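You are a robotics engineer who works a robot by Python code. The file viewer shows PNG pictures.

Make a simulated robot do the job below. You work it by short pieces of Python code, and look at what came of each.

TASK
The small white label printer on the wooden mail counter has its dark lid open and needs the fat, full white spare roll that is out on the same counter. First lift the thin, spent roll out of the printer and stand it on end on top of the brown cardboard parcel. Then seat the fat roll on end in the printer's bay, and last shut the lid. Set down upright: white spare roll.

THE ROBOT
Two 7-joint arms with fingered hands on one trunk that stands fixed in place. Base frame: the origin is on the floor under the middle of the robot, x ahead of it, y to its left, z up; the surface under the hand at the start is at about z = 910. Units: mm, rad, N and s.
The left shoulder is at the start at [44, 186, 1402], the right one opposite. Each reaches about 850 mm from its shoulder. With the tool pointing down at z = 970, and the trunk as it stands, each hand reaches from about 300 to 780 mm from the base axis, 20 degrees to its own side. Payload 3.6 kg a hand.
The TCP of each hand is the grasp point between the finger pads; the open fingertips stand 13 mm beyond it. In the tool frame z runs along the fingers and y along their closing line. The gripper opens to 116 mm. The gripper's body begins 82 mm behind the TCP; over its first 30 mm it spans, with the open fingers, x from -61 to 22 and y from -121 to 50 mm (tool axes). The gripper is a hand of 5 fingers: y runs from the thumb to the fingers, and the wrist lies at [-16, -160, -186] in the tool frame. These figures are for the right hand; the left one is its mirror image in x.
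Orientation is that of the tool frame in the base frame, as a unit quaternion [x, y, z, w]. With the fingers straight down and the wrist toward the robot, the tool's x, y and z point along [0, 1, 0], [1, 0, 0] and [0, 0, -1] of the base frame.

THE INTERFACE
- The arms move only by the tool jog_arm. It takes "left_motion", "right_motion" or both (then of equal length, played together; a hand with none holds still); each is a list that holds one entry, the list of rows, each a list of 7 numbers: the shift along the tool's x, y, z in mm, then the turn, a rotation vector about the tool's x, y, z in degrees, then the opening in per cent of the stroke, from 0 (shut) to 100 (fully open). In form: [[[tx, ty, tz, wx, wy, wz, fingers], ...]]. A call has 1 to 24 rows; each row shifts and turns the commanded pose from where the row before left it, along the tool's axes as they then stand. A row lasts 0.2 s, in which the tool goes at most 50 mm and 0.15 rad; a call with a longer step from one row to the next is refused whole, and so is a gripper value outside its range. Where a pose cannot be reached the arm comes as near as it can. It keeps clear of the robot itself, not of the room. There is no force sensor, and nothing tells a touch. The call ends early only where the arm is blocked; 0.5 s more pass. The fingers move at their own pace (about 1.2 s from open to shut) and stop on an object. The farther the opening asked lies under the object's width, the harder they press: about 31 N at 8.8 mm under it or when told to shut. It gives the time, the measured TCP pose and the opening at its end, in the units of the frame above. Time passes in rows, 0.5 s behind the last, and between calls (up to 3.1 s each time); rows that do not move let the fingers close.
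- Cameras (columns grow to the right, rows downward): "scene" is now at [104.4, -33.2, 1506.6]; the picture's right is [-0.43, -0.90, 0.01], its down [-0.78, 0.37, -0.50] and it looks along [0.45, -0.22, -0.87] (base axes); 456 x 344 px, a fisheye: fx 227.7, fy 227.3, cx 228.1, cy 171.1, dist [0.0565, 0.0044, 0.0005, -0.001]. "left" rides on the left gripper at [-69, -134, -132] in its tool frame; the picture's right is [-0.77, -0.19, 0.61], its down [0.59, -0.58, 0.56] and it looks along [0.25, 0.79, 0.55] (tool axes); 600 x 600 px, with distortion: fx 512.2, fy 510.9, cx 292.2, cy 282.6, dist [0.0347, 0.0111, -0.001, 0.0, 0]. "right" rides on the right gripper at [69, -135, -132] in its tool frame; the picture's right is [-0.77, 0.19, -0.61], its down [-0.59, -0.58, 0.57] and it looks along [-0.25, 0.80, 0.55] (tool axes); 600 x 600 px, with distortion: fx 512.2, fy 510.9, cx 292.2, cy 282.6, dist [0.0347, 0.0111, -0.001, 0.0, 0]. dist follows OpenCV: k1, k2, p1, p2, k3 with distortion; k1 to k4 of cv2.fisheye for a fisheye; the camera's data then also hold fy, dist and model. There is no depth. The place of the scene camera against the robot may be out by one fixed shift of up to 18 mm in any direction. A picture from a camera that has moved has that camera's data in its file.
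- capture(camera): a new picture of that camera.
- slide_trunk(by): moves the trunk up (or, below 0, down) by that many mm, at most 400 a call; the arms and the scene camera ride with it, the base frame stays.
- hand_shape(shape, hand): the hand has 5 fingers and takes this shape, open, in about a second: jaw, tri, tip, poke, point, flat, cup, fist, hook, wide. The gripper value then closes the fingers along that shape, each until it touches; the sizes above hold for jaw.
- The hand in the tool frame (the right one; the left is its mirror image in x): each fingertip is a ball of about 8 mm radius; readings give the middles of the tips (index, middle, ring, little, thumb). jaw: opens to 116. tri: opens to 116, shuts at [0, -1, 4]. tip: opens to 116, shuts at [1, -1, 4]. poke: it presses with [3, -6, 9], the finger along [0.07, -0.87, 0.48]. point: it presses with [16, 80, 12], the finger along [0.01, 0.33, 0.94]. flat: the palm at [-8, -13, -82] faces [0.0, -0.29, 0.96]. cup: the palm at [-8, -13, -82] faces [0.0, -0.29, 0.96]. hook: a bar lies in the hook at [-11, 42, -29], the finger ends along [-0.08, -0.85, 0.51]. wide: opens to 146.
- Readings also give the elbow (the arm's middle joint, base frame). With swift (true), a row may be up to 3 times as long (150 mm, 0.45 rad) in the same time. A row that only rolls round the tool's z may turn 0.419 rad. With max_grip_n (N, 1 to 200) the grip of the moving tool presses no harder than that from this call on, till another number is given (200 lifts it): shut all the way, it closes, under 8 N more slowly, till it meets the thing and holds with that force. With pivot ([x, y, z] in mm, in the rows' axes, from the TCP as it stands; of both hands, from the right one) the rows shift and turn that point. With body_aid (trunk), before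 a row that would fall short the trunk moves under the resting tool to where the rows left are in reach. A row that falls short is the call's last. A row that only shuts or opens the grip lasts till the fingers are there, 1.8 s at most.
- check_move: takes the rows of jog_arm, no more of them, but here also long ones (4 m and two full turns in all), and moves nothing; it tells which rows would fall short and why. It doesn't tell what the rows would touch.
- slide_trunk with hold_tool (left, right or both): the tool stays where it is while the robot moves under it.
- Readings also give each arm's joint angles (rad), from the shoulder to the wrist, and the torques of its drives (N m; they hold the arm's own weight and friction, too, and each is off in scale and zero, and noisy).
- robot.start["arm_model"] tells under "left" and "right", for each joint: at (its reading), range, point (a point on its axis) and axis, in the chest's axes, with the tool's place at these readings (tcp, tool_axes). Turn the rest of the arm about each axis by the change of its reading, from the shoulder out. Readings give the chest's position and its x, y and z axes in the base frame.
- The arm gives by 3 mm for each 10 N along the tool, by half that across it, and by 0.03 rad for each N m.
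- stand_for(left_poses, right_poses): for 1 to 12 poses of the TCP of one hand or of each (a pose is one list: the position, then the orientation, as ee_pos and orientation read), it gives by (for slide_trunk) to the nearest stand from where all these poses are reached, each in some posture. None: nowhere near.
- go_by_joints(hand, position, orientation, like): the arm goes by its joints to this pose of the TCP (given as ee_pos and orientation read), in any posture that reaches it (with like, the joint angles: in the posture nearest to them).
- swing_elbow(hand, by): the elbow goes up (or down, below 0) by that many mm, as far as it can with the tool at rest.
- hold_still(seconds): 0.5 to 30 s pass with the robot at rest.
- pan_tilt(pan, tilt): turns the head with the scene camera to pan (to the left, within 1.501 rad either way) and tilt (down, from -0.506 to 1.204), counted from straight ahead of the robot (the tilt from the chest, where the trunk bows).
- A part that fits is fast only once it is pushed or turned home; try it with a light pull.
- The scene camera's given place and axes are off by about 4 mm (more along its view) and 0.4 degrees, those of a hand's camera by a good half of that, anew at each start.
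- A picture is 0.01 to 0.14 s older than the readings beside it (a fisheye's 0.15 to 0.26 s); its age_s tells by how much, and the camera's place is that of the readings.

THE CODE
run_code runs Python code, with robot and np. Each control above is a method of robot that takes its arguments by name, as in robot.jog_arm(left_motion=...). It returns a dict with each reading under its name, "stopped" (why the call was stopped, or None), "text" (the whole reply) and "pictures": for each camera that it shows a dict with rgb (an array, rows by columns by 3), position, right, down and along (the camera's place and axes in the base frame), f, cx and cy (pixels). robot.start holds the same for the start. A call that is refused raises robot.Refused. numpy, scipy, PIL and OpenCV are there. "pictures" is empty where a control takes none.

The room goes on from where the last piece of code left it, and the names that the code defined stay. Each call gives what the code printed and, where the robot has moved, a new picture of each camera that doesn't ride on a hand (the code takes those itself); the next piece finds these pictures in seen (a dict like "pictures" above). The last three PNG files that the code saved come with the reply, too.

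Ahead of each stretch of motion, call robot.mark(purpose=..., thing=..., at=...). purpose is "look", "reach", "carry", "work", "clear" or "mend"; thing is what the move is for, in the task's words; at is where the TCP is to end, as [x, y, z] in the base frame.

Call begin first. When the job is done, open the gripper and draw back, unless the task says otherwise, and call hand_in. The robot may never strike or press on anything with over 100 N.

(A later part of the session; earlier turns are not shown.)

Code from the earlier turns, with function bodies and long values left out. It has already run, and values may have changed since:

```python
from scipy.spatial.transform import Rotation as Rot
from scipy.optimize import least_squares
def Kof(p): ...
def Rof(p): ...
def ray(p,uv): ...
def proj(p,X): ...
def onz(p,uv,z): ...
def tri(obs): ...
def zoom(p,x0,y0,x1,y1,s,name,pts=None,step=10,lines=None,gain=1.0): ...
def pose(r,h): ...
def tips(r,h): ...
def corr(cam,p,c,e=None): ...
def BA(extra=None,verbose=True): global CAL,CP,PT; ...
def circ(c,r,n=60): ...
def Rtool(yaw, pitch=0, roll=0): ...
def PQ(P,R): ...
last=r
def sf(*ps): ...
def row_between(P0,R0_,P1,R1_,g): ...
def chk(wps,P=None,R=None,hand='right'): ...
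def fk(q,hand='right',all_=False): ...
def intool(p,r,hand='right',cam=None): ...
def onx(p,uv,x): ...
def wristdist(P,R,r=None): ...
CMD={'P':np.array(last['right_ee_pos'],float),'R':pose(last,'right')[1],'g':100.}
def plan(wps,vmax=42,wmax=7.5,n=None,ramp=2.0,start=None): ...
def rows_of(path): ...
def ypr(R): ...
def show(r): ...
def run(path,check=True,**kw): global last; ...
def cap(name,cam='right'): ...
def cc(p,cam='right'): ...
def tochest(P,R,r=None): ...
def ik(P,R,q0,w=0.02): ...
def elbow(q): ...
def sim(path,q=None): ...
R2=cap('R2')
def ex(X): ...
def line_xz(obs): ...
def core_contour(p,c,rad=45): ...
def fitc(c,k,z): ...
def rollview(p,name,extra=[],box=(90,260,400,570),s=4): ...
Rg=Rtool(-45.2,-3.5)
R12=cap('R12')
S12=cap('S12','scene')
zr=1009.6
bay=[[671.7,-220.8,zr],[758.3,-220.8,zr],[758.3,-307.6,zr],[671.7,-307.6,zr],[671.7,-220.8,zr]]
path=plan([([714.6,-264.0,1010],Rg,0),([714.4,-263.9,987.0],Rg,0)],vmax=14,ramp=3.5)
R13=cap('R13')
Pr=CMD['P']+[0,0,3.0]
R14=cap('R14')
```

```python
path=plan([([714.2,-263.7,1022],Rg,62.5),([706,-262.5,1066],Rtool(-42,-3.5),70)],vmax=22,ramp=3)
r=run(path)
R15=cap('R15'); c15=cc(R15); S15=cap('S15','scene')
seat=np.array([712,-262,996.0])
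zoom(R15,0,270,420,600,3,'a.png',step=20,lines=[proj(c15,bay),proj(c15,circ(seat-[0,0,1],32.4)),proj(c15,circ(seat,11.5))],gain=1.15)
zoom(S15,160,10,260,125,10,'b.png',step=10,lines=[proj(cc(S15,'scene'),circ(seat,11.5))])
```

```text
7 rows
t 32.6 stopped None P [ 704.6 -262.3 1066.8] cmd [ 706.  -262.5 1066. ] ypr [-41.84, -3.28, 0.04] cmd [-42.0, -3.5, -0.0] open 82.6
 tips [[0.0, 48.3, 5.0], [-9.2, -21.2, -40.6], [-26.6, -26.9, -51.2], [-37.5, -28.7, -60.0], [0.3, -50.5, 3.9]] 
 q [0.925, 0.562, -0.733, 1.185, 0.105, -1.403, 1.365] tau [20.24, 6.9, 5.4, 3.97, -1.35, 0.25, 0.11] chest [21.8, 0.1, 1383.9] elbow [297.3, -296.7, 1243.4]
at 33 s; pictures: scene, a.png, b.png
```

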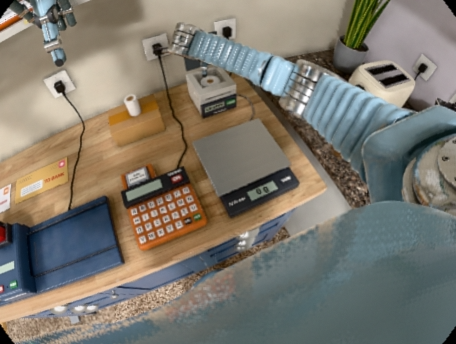

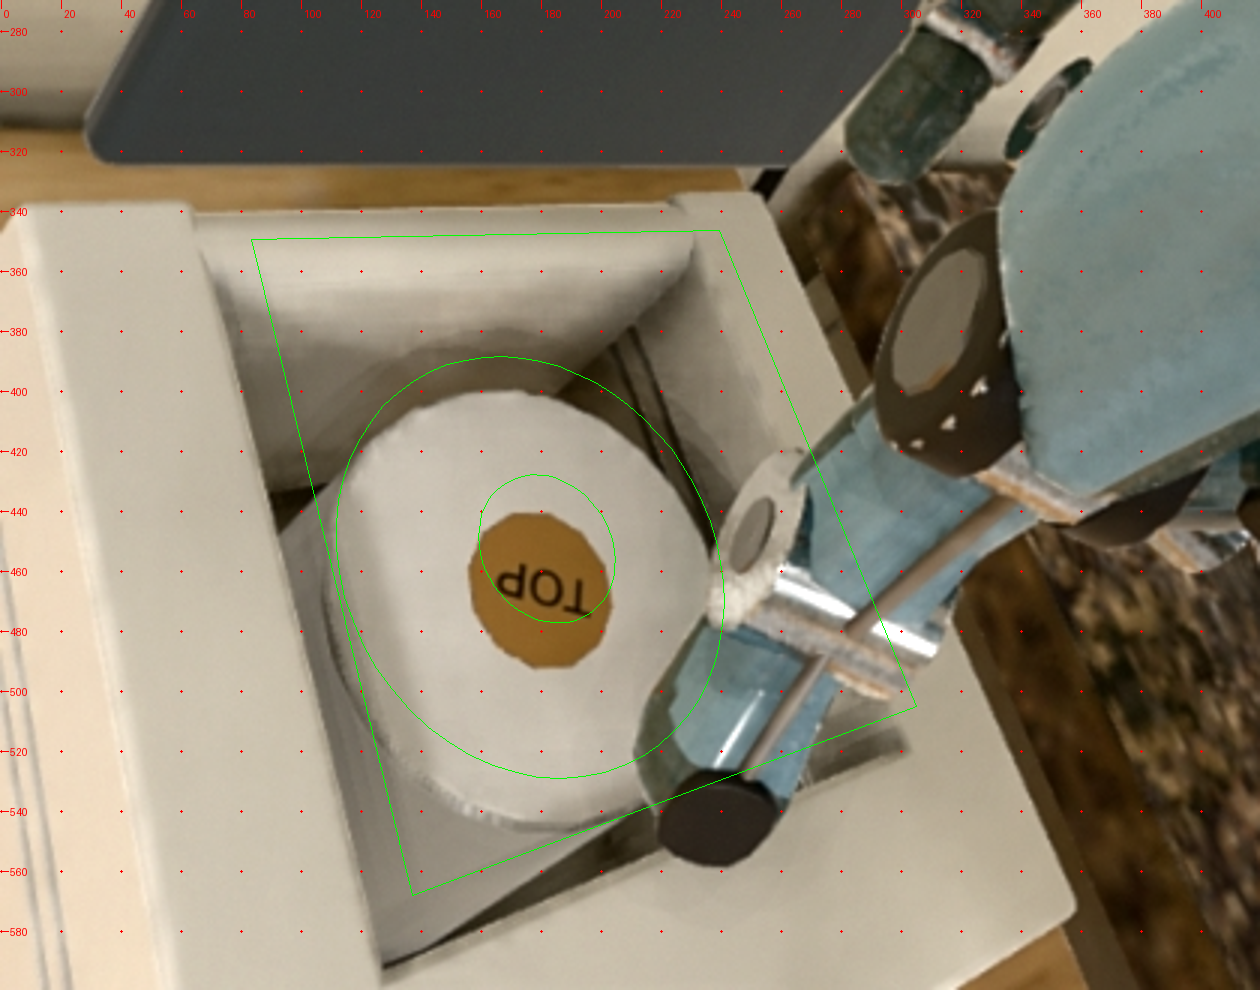

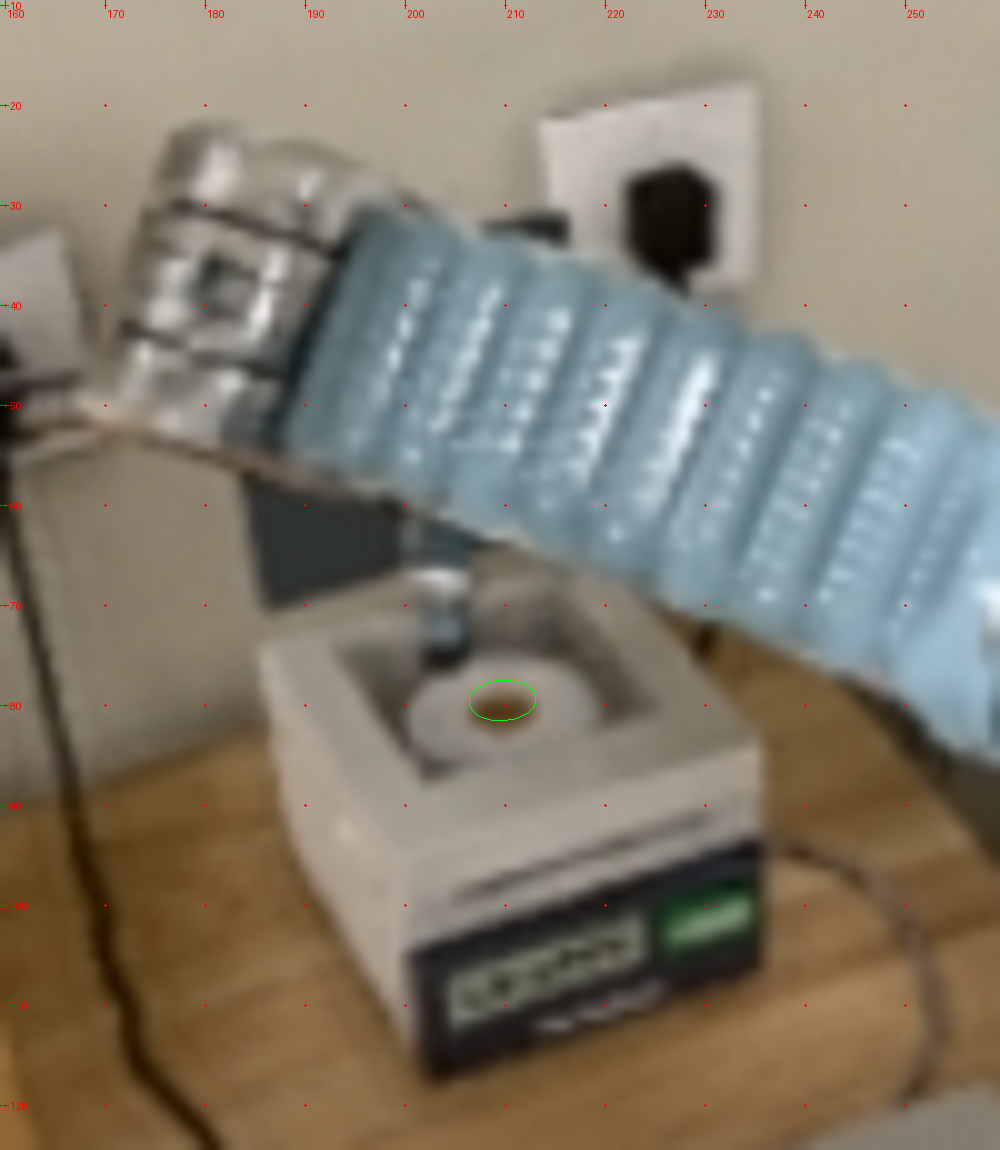

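```python
o15=dict(topBL=(6,336.5),nL=(63,336.5),nR=(222,334.5),topBR=(253.5,333.5),bayFR=(304,519.5),bayFL=(126.5,598),topFR=(360,573.5))
os15=dict(topBL=(185.3,74.3),topFR=(235.3,83.8),bayFL=(202,87.8),bayFR=(224.7,80.7),print=(230.3,101.7))
cen=np.array([707,-264,1009.6])
def mv(X,x): 
    return (np.atleast_2d(X)-cen)@Rot.from_rotvec(np.radians([x[4] if len(x)>4 else 0,x[5] if len(x)>5 else 0,x[2]])).as_matrix().T+cen+[x[0],x[1],x[3] if len(x)>3 else 0]
cs15=cc(S15,'scene')
def res(x): return np.r_[np.concatenate([proj(c15,mv(PT[k],x))[0]-uv for k,uv in o15.items()])/1.5,np.concatenate([proj(cs15,mv(PT[k],x))[0]-uv for k,uv in os15.items()])/0.7]
s=least_squares(res,[0,0,0]); print(s.x,s.fun); MV=s.x
s6=least_squares(res,[0,0,0,0,0,0]); print(s6.x,s6.fun)
X,e=tri([(c15,(179.7,466.3)),(cs15,(209.7,80.3))]); print('fat core',X,e)
k15=core_contour(R15,(179.7,466.3),34)
for z in [993,996,999,1002]: print(z,fitc(c15,k15,z).round(2).tolist())
print('bay centre',mv([715,-264.2,1009.6],MV))
def lidpts(phi,x=None,t=0):
    H=np.array([769.5,0,1013.]);u=np.array([-np.cos(np.radians(phi)),0,np.sin(np.radians(phi))]);n=np.array([u[2],0,-u[0]])
    pts=[H+u*r_+n*t+[0,y,0] for r_,y in [(11,-203.5),(127,-203.5),(127,-240),(148,-240),(148,-289),(127,-289),(127,-325),(11,-325),(11,-203.5)]]
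    return mv(np.array(pts),x) if x is not None else np.array(pts)
zoom(R15,0,0,600,600,2,'a.png',step=50,lines=[proj(c15,mv(bay,MV)),proj(c15,lidpts(97,MV,-3)),proj(c15,lidpts(97,MV,3))])
zoom(R2,0,0,600,600,2,'b.png',step=50,lines=[proj(CP['R2'],bay),proj(CP['R2'],lidpts(97,None,-3)),proj(CP['R2'],lidpts(97,None,3))])
```

```text
[-6.4  6.5  0.8] [ 0.4  0.5 -0.6  0.   1.2  0.3 -0.6  0.6 -0.9  0.1  0.  -0.2 -0.8 -0.5
  0.1 -0.4  0.3  0.  -0.5  0.6  1.8 -0.3  0.2 -0.2]
[-6.6  7.   0.8  0.9  0.   0.2] [ 0.1  0.1 -0.8 -0.3  1.3  0.1 -0.5  0.5 -0.4  0.2  0.1  0.  -0.  -0.3
 -0.1 -0.5  0.2 -0.2 -0.7  0.4  1.7 -0.5  0.  -0.4]
fat core [ 706.  -258.8  996.9] [np.float64(0.9265192293764326), np.float64(0.9265192293764094)]
993 [707.1, -260.95, 11.81]
996 [706.2, -258.78, 11.63]
999 [705.3, -256.62, 11.45]
1002 [704.4, -254.45, 11.27]
bay centre [[ 708.6 -257.6 1009.6]]
at 33 s; pictures: a.png, b.png
```

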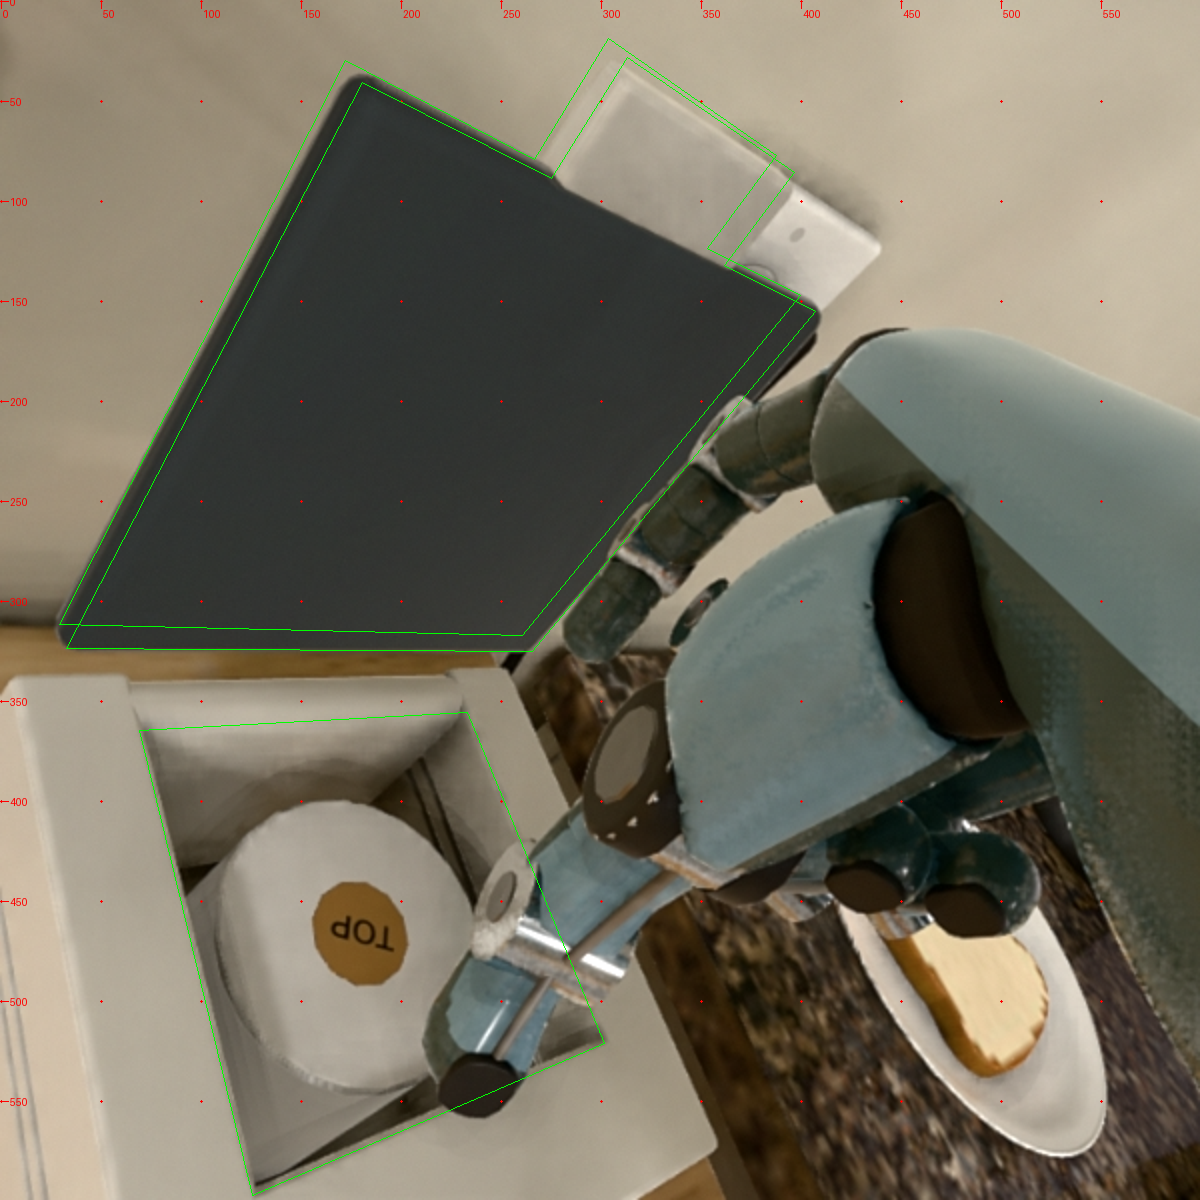

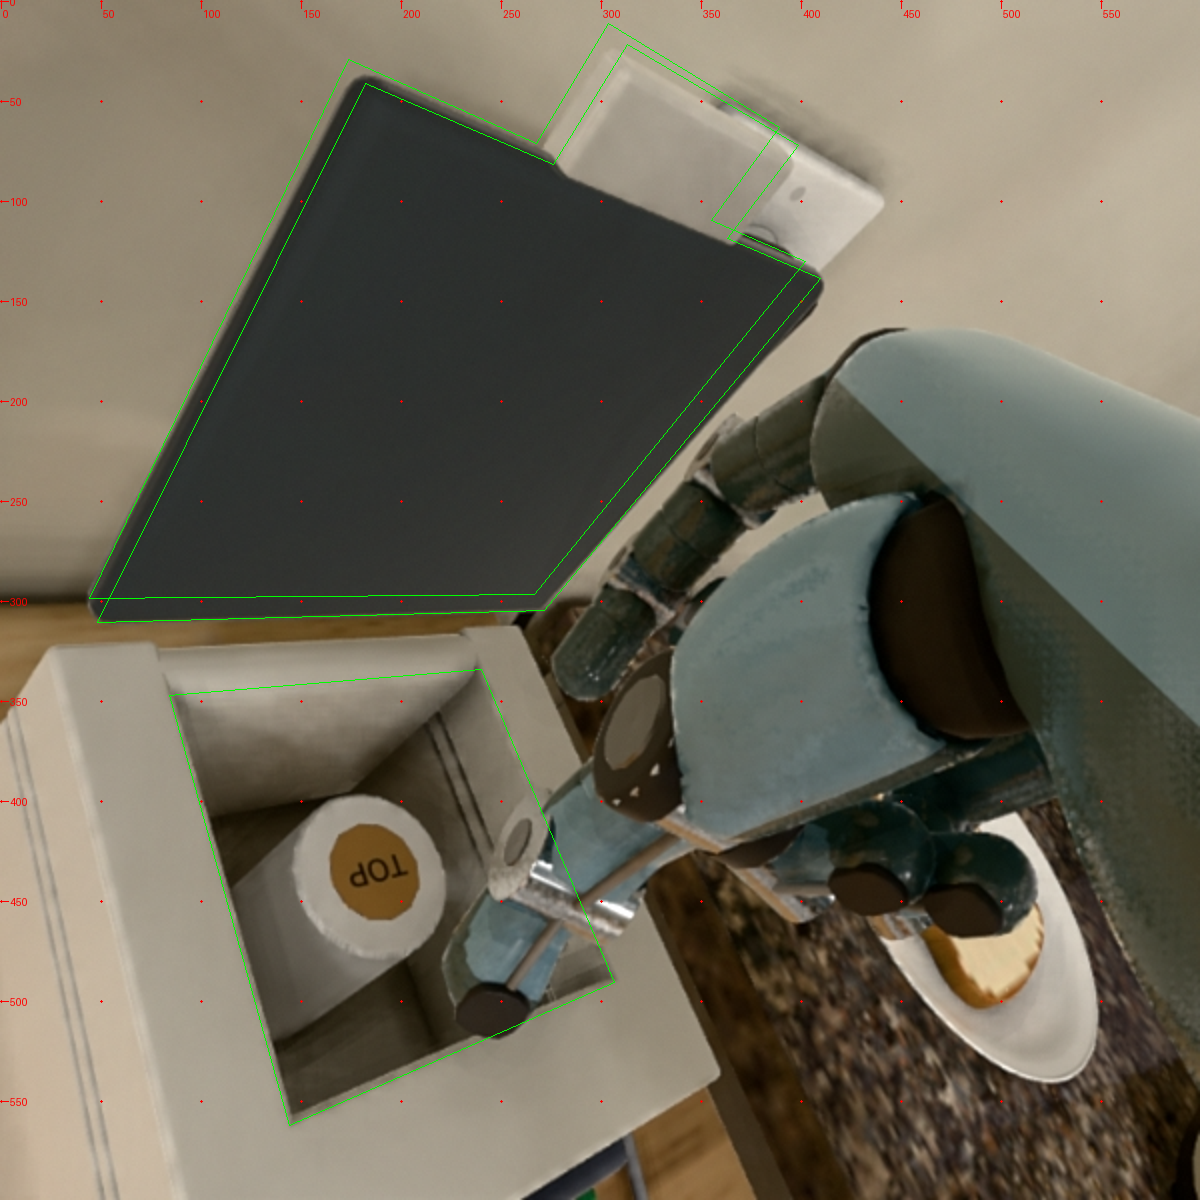

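```python
Rl=Rtool(-8,-3.5); IDX=np.array([0,66.,4.])
def ball(phi,r_,t):
    H=np.array([769.5,-264.3,1013.]);u=np.array([-np.cos(np.radians(phi)),0,np.sin(np.radians(phi))]);n=np.array([u[2],0,-u[0]])
    return mv(H+u*r_+n*t,MV)[0]
offl=np.array([1.3,-0.7,-0.8])
def tcp_for(b): return b-Rl@IDX+offl
Pb=tcp_for(ball(97,132,20)); print(ball(97,132,20),Pb)
robot.mark(purpose='reach',thing='printer lid',at=[float(round(v)) for v in Pb])
path=plan([([692,-258,1120],Rtool(-28,-3.5),85),([700,-251,1176],Rtool(-12,-3.5),100),([726,-248.5,1181],Rl,100),(Pb+[0,0,20],Rl,100),(Pb,Rl,100)],vmax=26,ramp=2.5)
for P,R,g in path: print(P,P+R@np.array([0,8+g*.58,4.]),round(g))
r=run(path)
R16=cap('R16'); c16=cc(R16)
zoom(R16,0,100,600,600,2,'a.png',step=50,pts=proj(c16,tips(last,'right')),lines=[proj(c16,lidpts(97,MV,-3))])
print(tips(last,'right'))
```

```text
[ 799.1 -256.4 1141.6] [ 734.9 -247.9 1140.7]
[ 704.  -262.2 1070.5] [ 741.4 -294.6 1069.5] 71
[ 698.5 -261.2 1084.3] [ 739.7 -292.5 1083.5] 75
[ 692.8 -259.1 1108.3] [ 740.4 -287.8 1107.7] 82
[ 692.4 -256.7 1133. ] [ 746.2 -281.4 1132.6] 88
[ 694.7 -254.  1157.5] [ 753.8 -274.2 1157.3] 94
[ 700.4 -250.9 1176.3] [ 765.1 -264.4 1176.4] 100
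[ 724.5 -248.6 1181. ] [ 789.9 -258.2 1181. ] 100
[ 734.9 -247.9 1160.6] [ 800.4 -257.1 1160.6] 100
[ 734.9 -247.9 1145.7] [ 800.4 -257.1 1145.7] 100
[ 734.9 -247.9 1140.7] [ 800.4 -257.1 1140.8] 100
10 rows
t 34.9 stopped None P [ 733.7 -246.4 1140. ] cmd [ 734.9 -247.9 1140.7] ypr [-7.63, -3.49, -0.01] cmd [-8.0, -3.5, 0.0] open 116.0
 tips [[-0.2, 66.1, 5.2], [-9.2, -21.2, -40.6], [-26.6, -26.9, -51.2], [-37.5, -28.7, -60.0], [0.2, -66.6, 4.1]] 
 q [0.939, 0.778, -0.651, 1.314, 0.529, -1.038, 0.757] tau [19.44, 8.92, 7.68, 4.26, -0.84, 1.13, 0.16] chest [22.0, 0.1, 1384.3] elbow [283.8, -355.5, 1280.4]
[[ 799.4 -255.4 1138.8]
 [ 709.1 -252.4 1179.2]
 [ 700.5 -268.8 1189.5]
 [ 696.7 -279.3 1198.1]
 [ 668.1 -237.4 1131.8]]
at 35 s; pictures: scene, a.png
```

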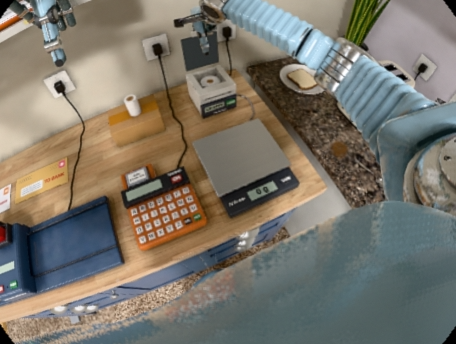

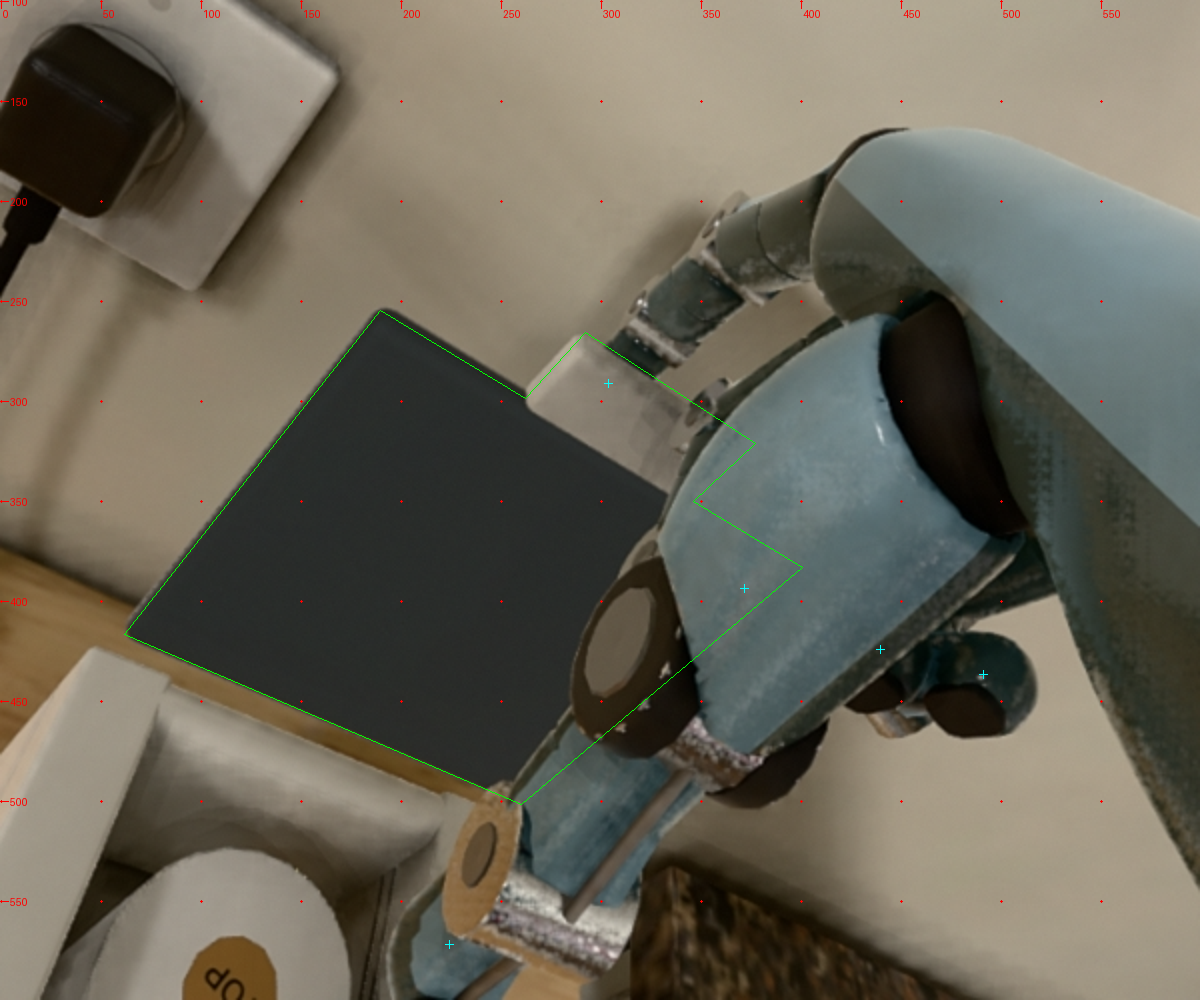

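```python
phis=np.linspace(97,-0.7,15)
wps=[(tcp_for(ball(ph,np.interp(ph,[0,97],[122,132]),11.5)),Rl,100) for ph in phis]
path=plan(wps,vmax=19,ramp=4)
print(len(path))
robot.mark(purpose='work',thing='printer lid',at=[float(round(v)) for v in path[-1][0]])
r=run(path)
R17=cap('R17'); c17=cc(R17); S17=cap('S17','scene')
zoom(R17,0,100,600,600,2,'a.png',step=50,pts=proj(c17,tips(last,'right')),lines=[proj(c17,lidpts(0,MV,3))])
zoom(R17,80,200,400,460,4,'b.png',step=50,gain=1.2)
print(tips(last,'right'))
```

```text
16
16 rows
t 38.5 stopped None P [ 577.  -250.1 1026.7] cmd [ 576.8 -250.2 1022.2] ypr [-7.63, -4.79, 0.08] cmd [-8.0, -3.5, 0.0] open 115.9
 tips [[0.1, 67.4, 3.7], [-9.2, -21.2, -40.6], [-26.6, -26.9, -51.2], [-37.5, -28.7, -60.0], [0.2, -66.6, 4.1]] 
 q [0.417, 0.922, -0.634, 1.878, 0.188, -1.047, 1.087] tau [8.57, 7.88, 4.97, 2.15, -0.14, -0.08, 0.03] chest [20.5, 0.6, 1384.7] elbow [157.3, -421.1, 1207.9]
[[ 643.9 -259.  1028.6]
 [ 551.5 -256.  1065.4]
 [ 542.7 -272.4 1075.4]
 [ 538.7 -282.9 1084. ]
 [ 511.6 -241.1 1017.1]]
at 39 s; pictures: scene, a.png, b.png
```

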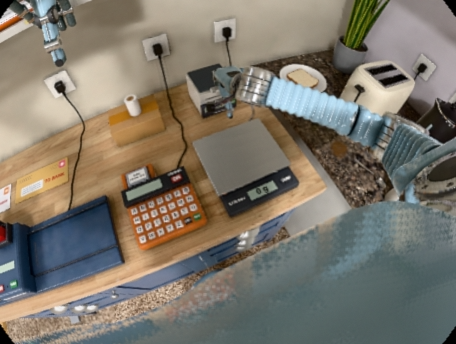

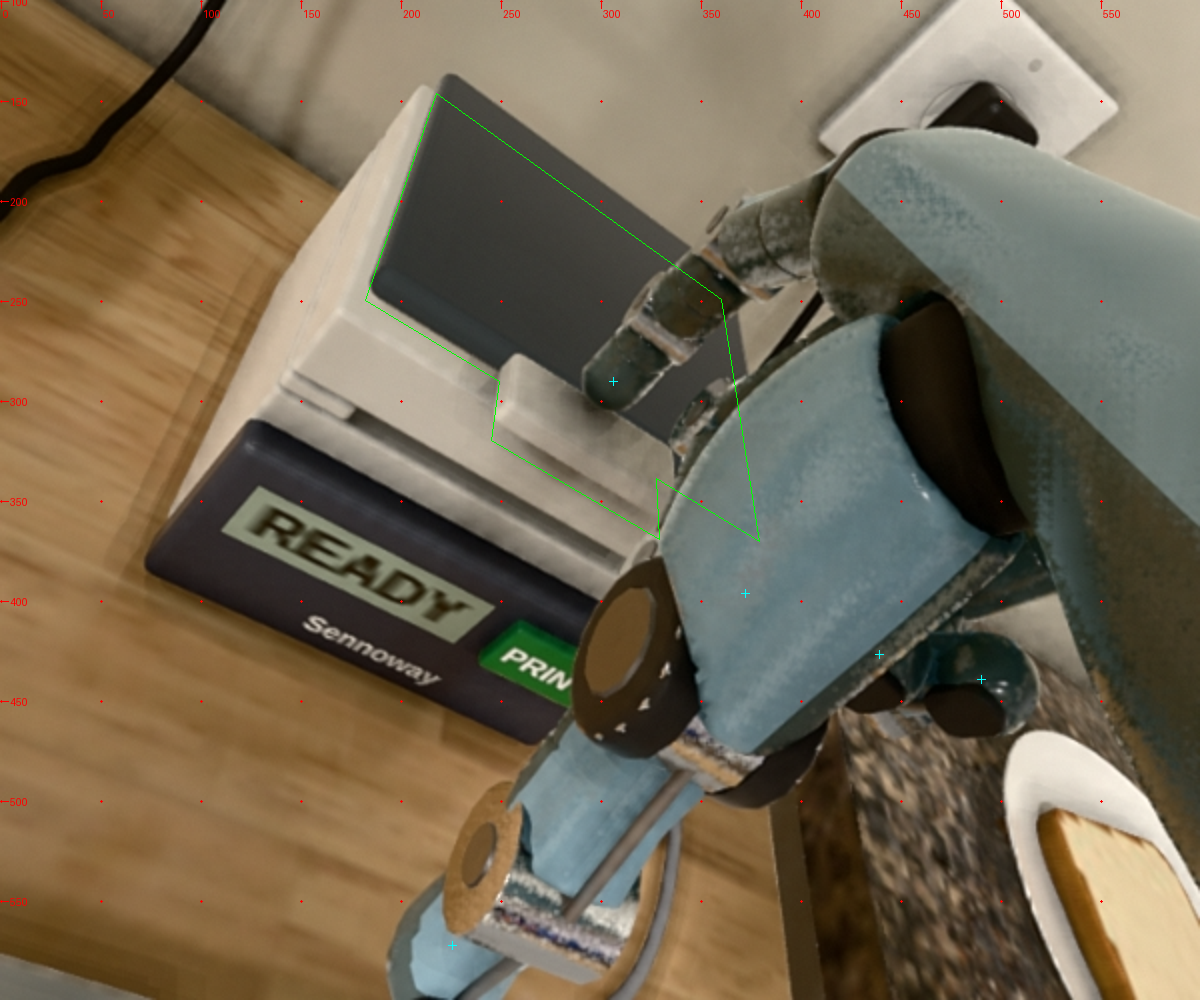

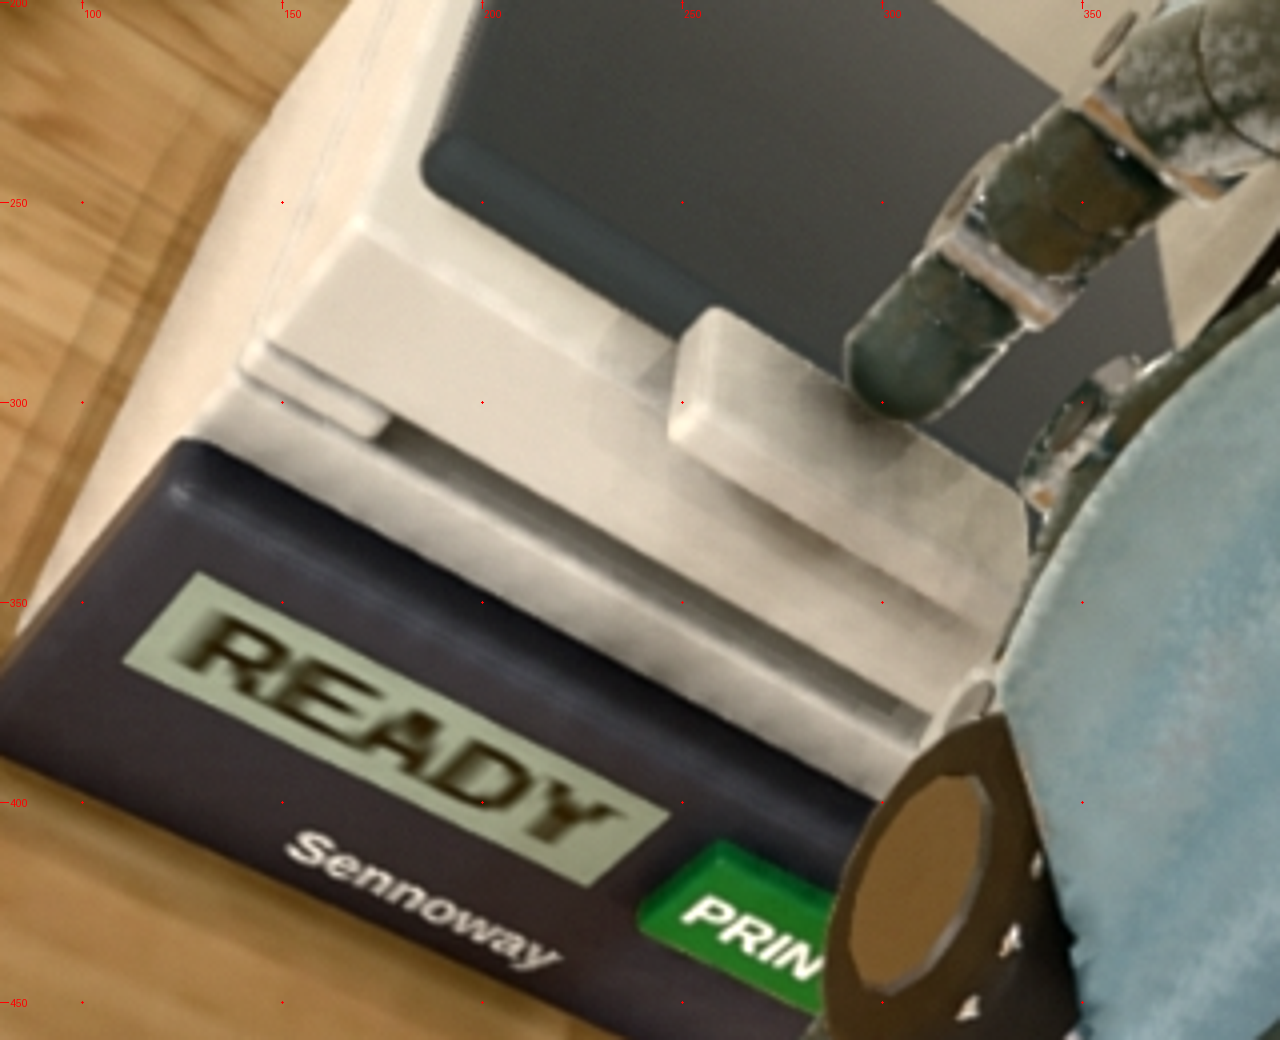

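```python
robot.mark(purpose='clear',thing='printer lid',at=[490,-285,1125])
P0=CMD['P'].copy()
path=plan([(P0+[-2,0,28],Rl,100),([490,-285,1125],Rtool(-5,-3.5),100)],vmax=35,ramp=2.5)
r=run(path)
R18=cap('R18'); S18=cap('S18','scene'); L18=cap('L18','left')
zoom(R18,0,0,400,400,3,'a.png',step=50)
zoom(S18,90,10,310,230,5,'b.png',step=50)
zoom(L18,380,220,600,500,4,'c.png',step=50)
```

```text
7 rows
t 40.9 stopped None P [ 489.6 -285.8 1124.4] cmd [ 490. -285. 1125.] ypr [-4.95, -3.64, 0.08] cmd [-5.0, -3.5, 0.0] open 116.2
 tips [[0.4, 65.3, 5.0], [-9.2, -21.2, -40.6], [-26.6, -26.9, -51.2], [-37.5, -28.7, -60.0], [0.2, -66.6, 4.1]] 
 q [0.22, 1.306, -0.384, 2.302, 0.464, -1.121, 1.133] tau [8.58, 11.74, 8.04, 2.71, -1.1, 0.65, 0.12] chest [22.6, -0.7, 1384.1] elbow [90.7, -486.1, 1300.2]
at 41 s; pictures: scene, a.png, b.png, c.png
```

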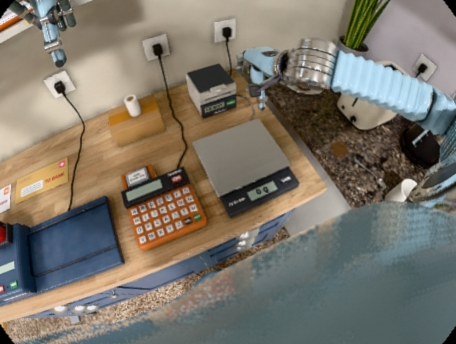

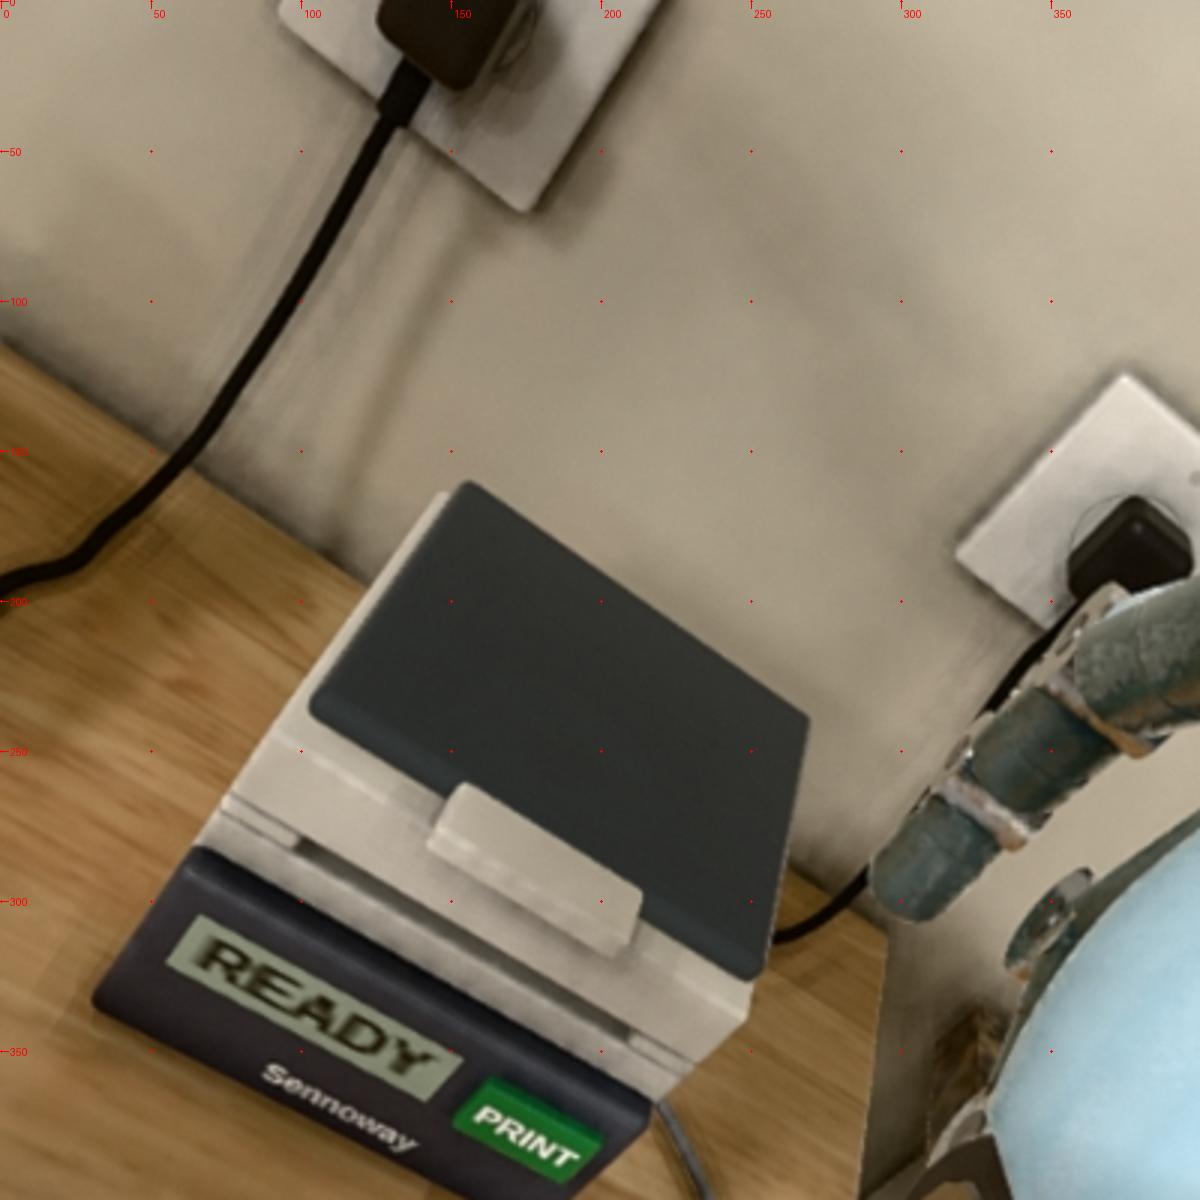

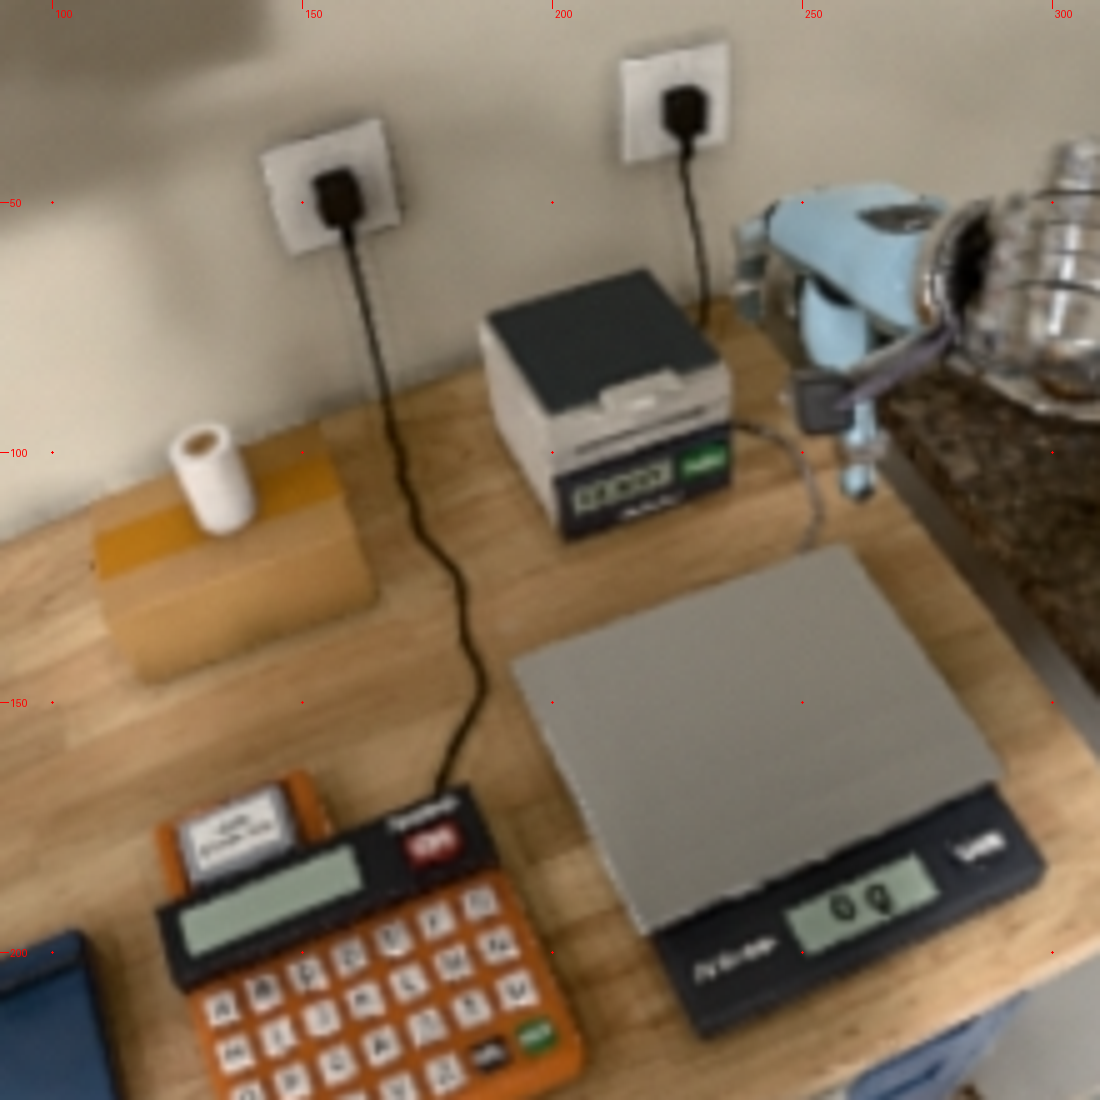

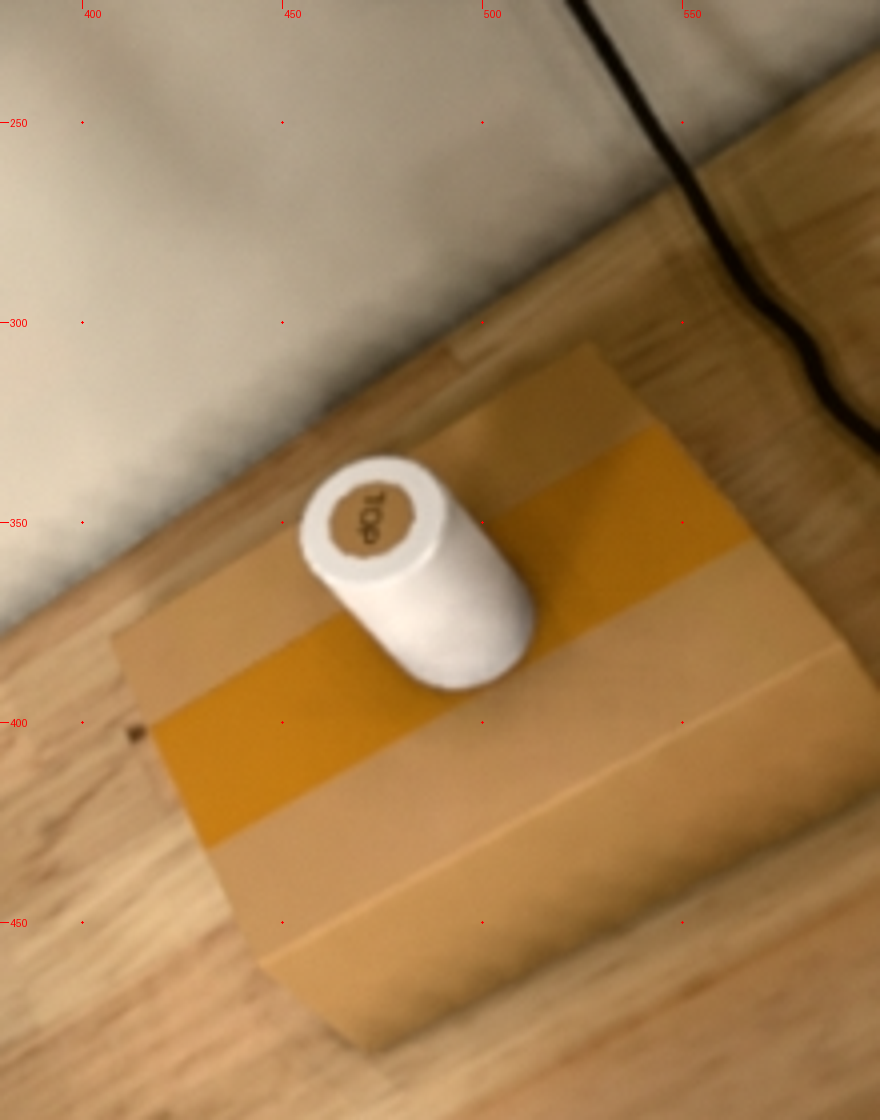

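Request:
hand_in()

```text
Handed in.
```

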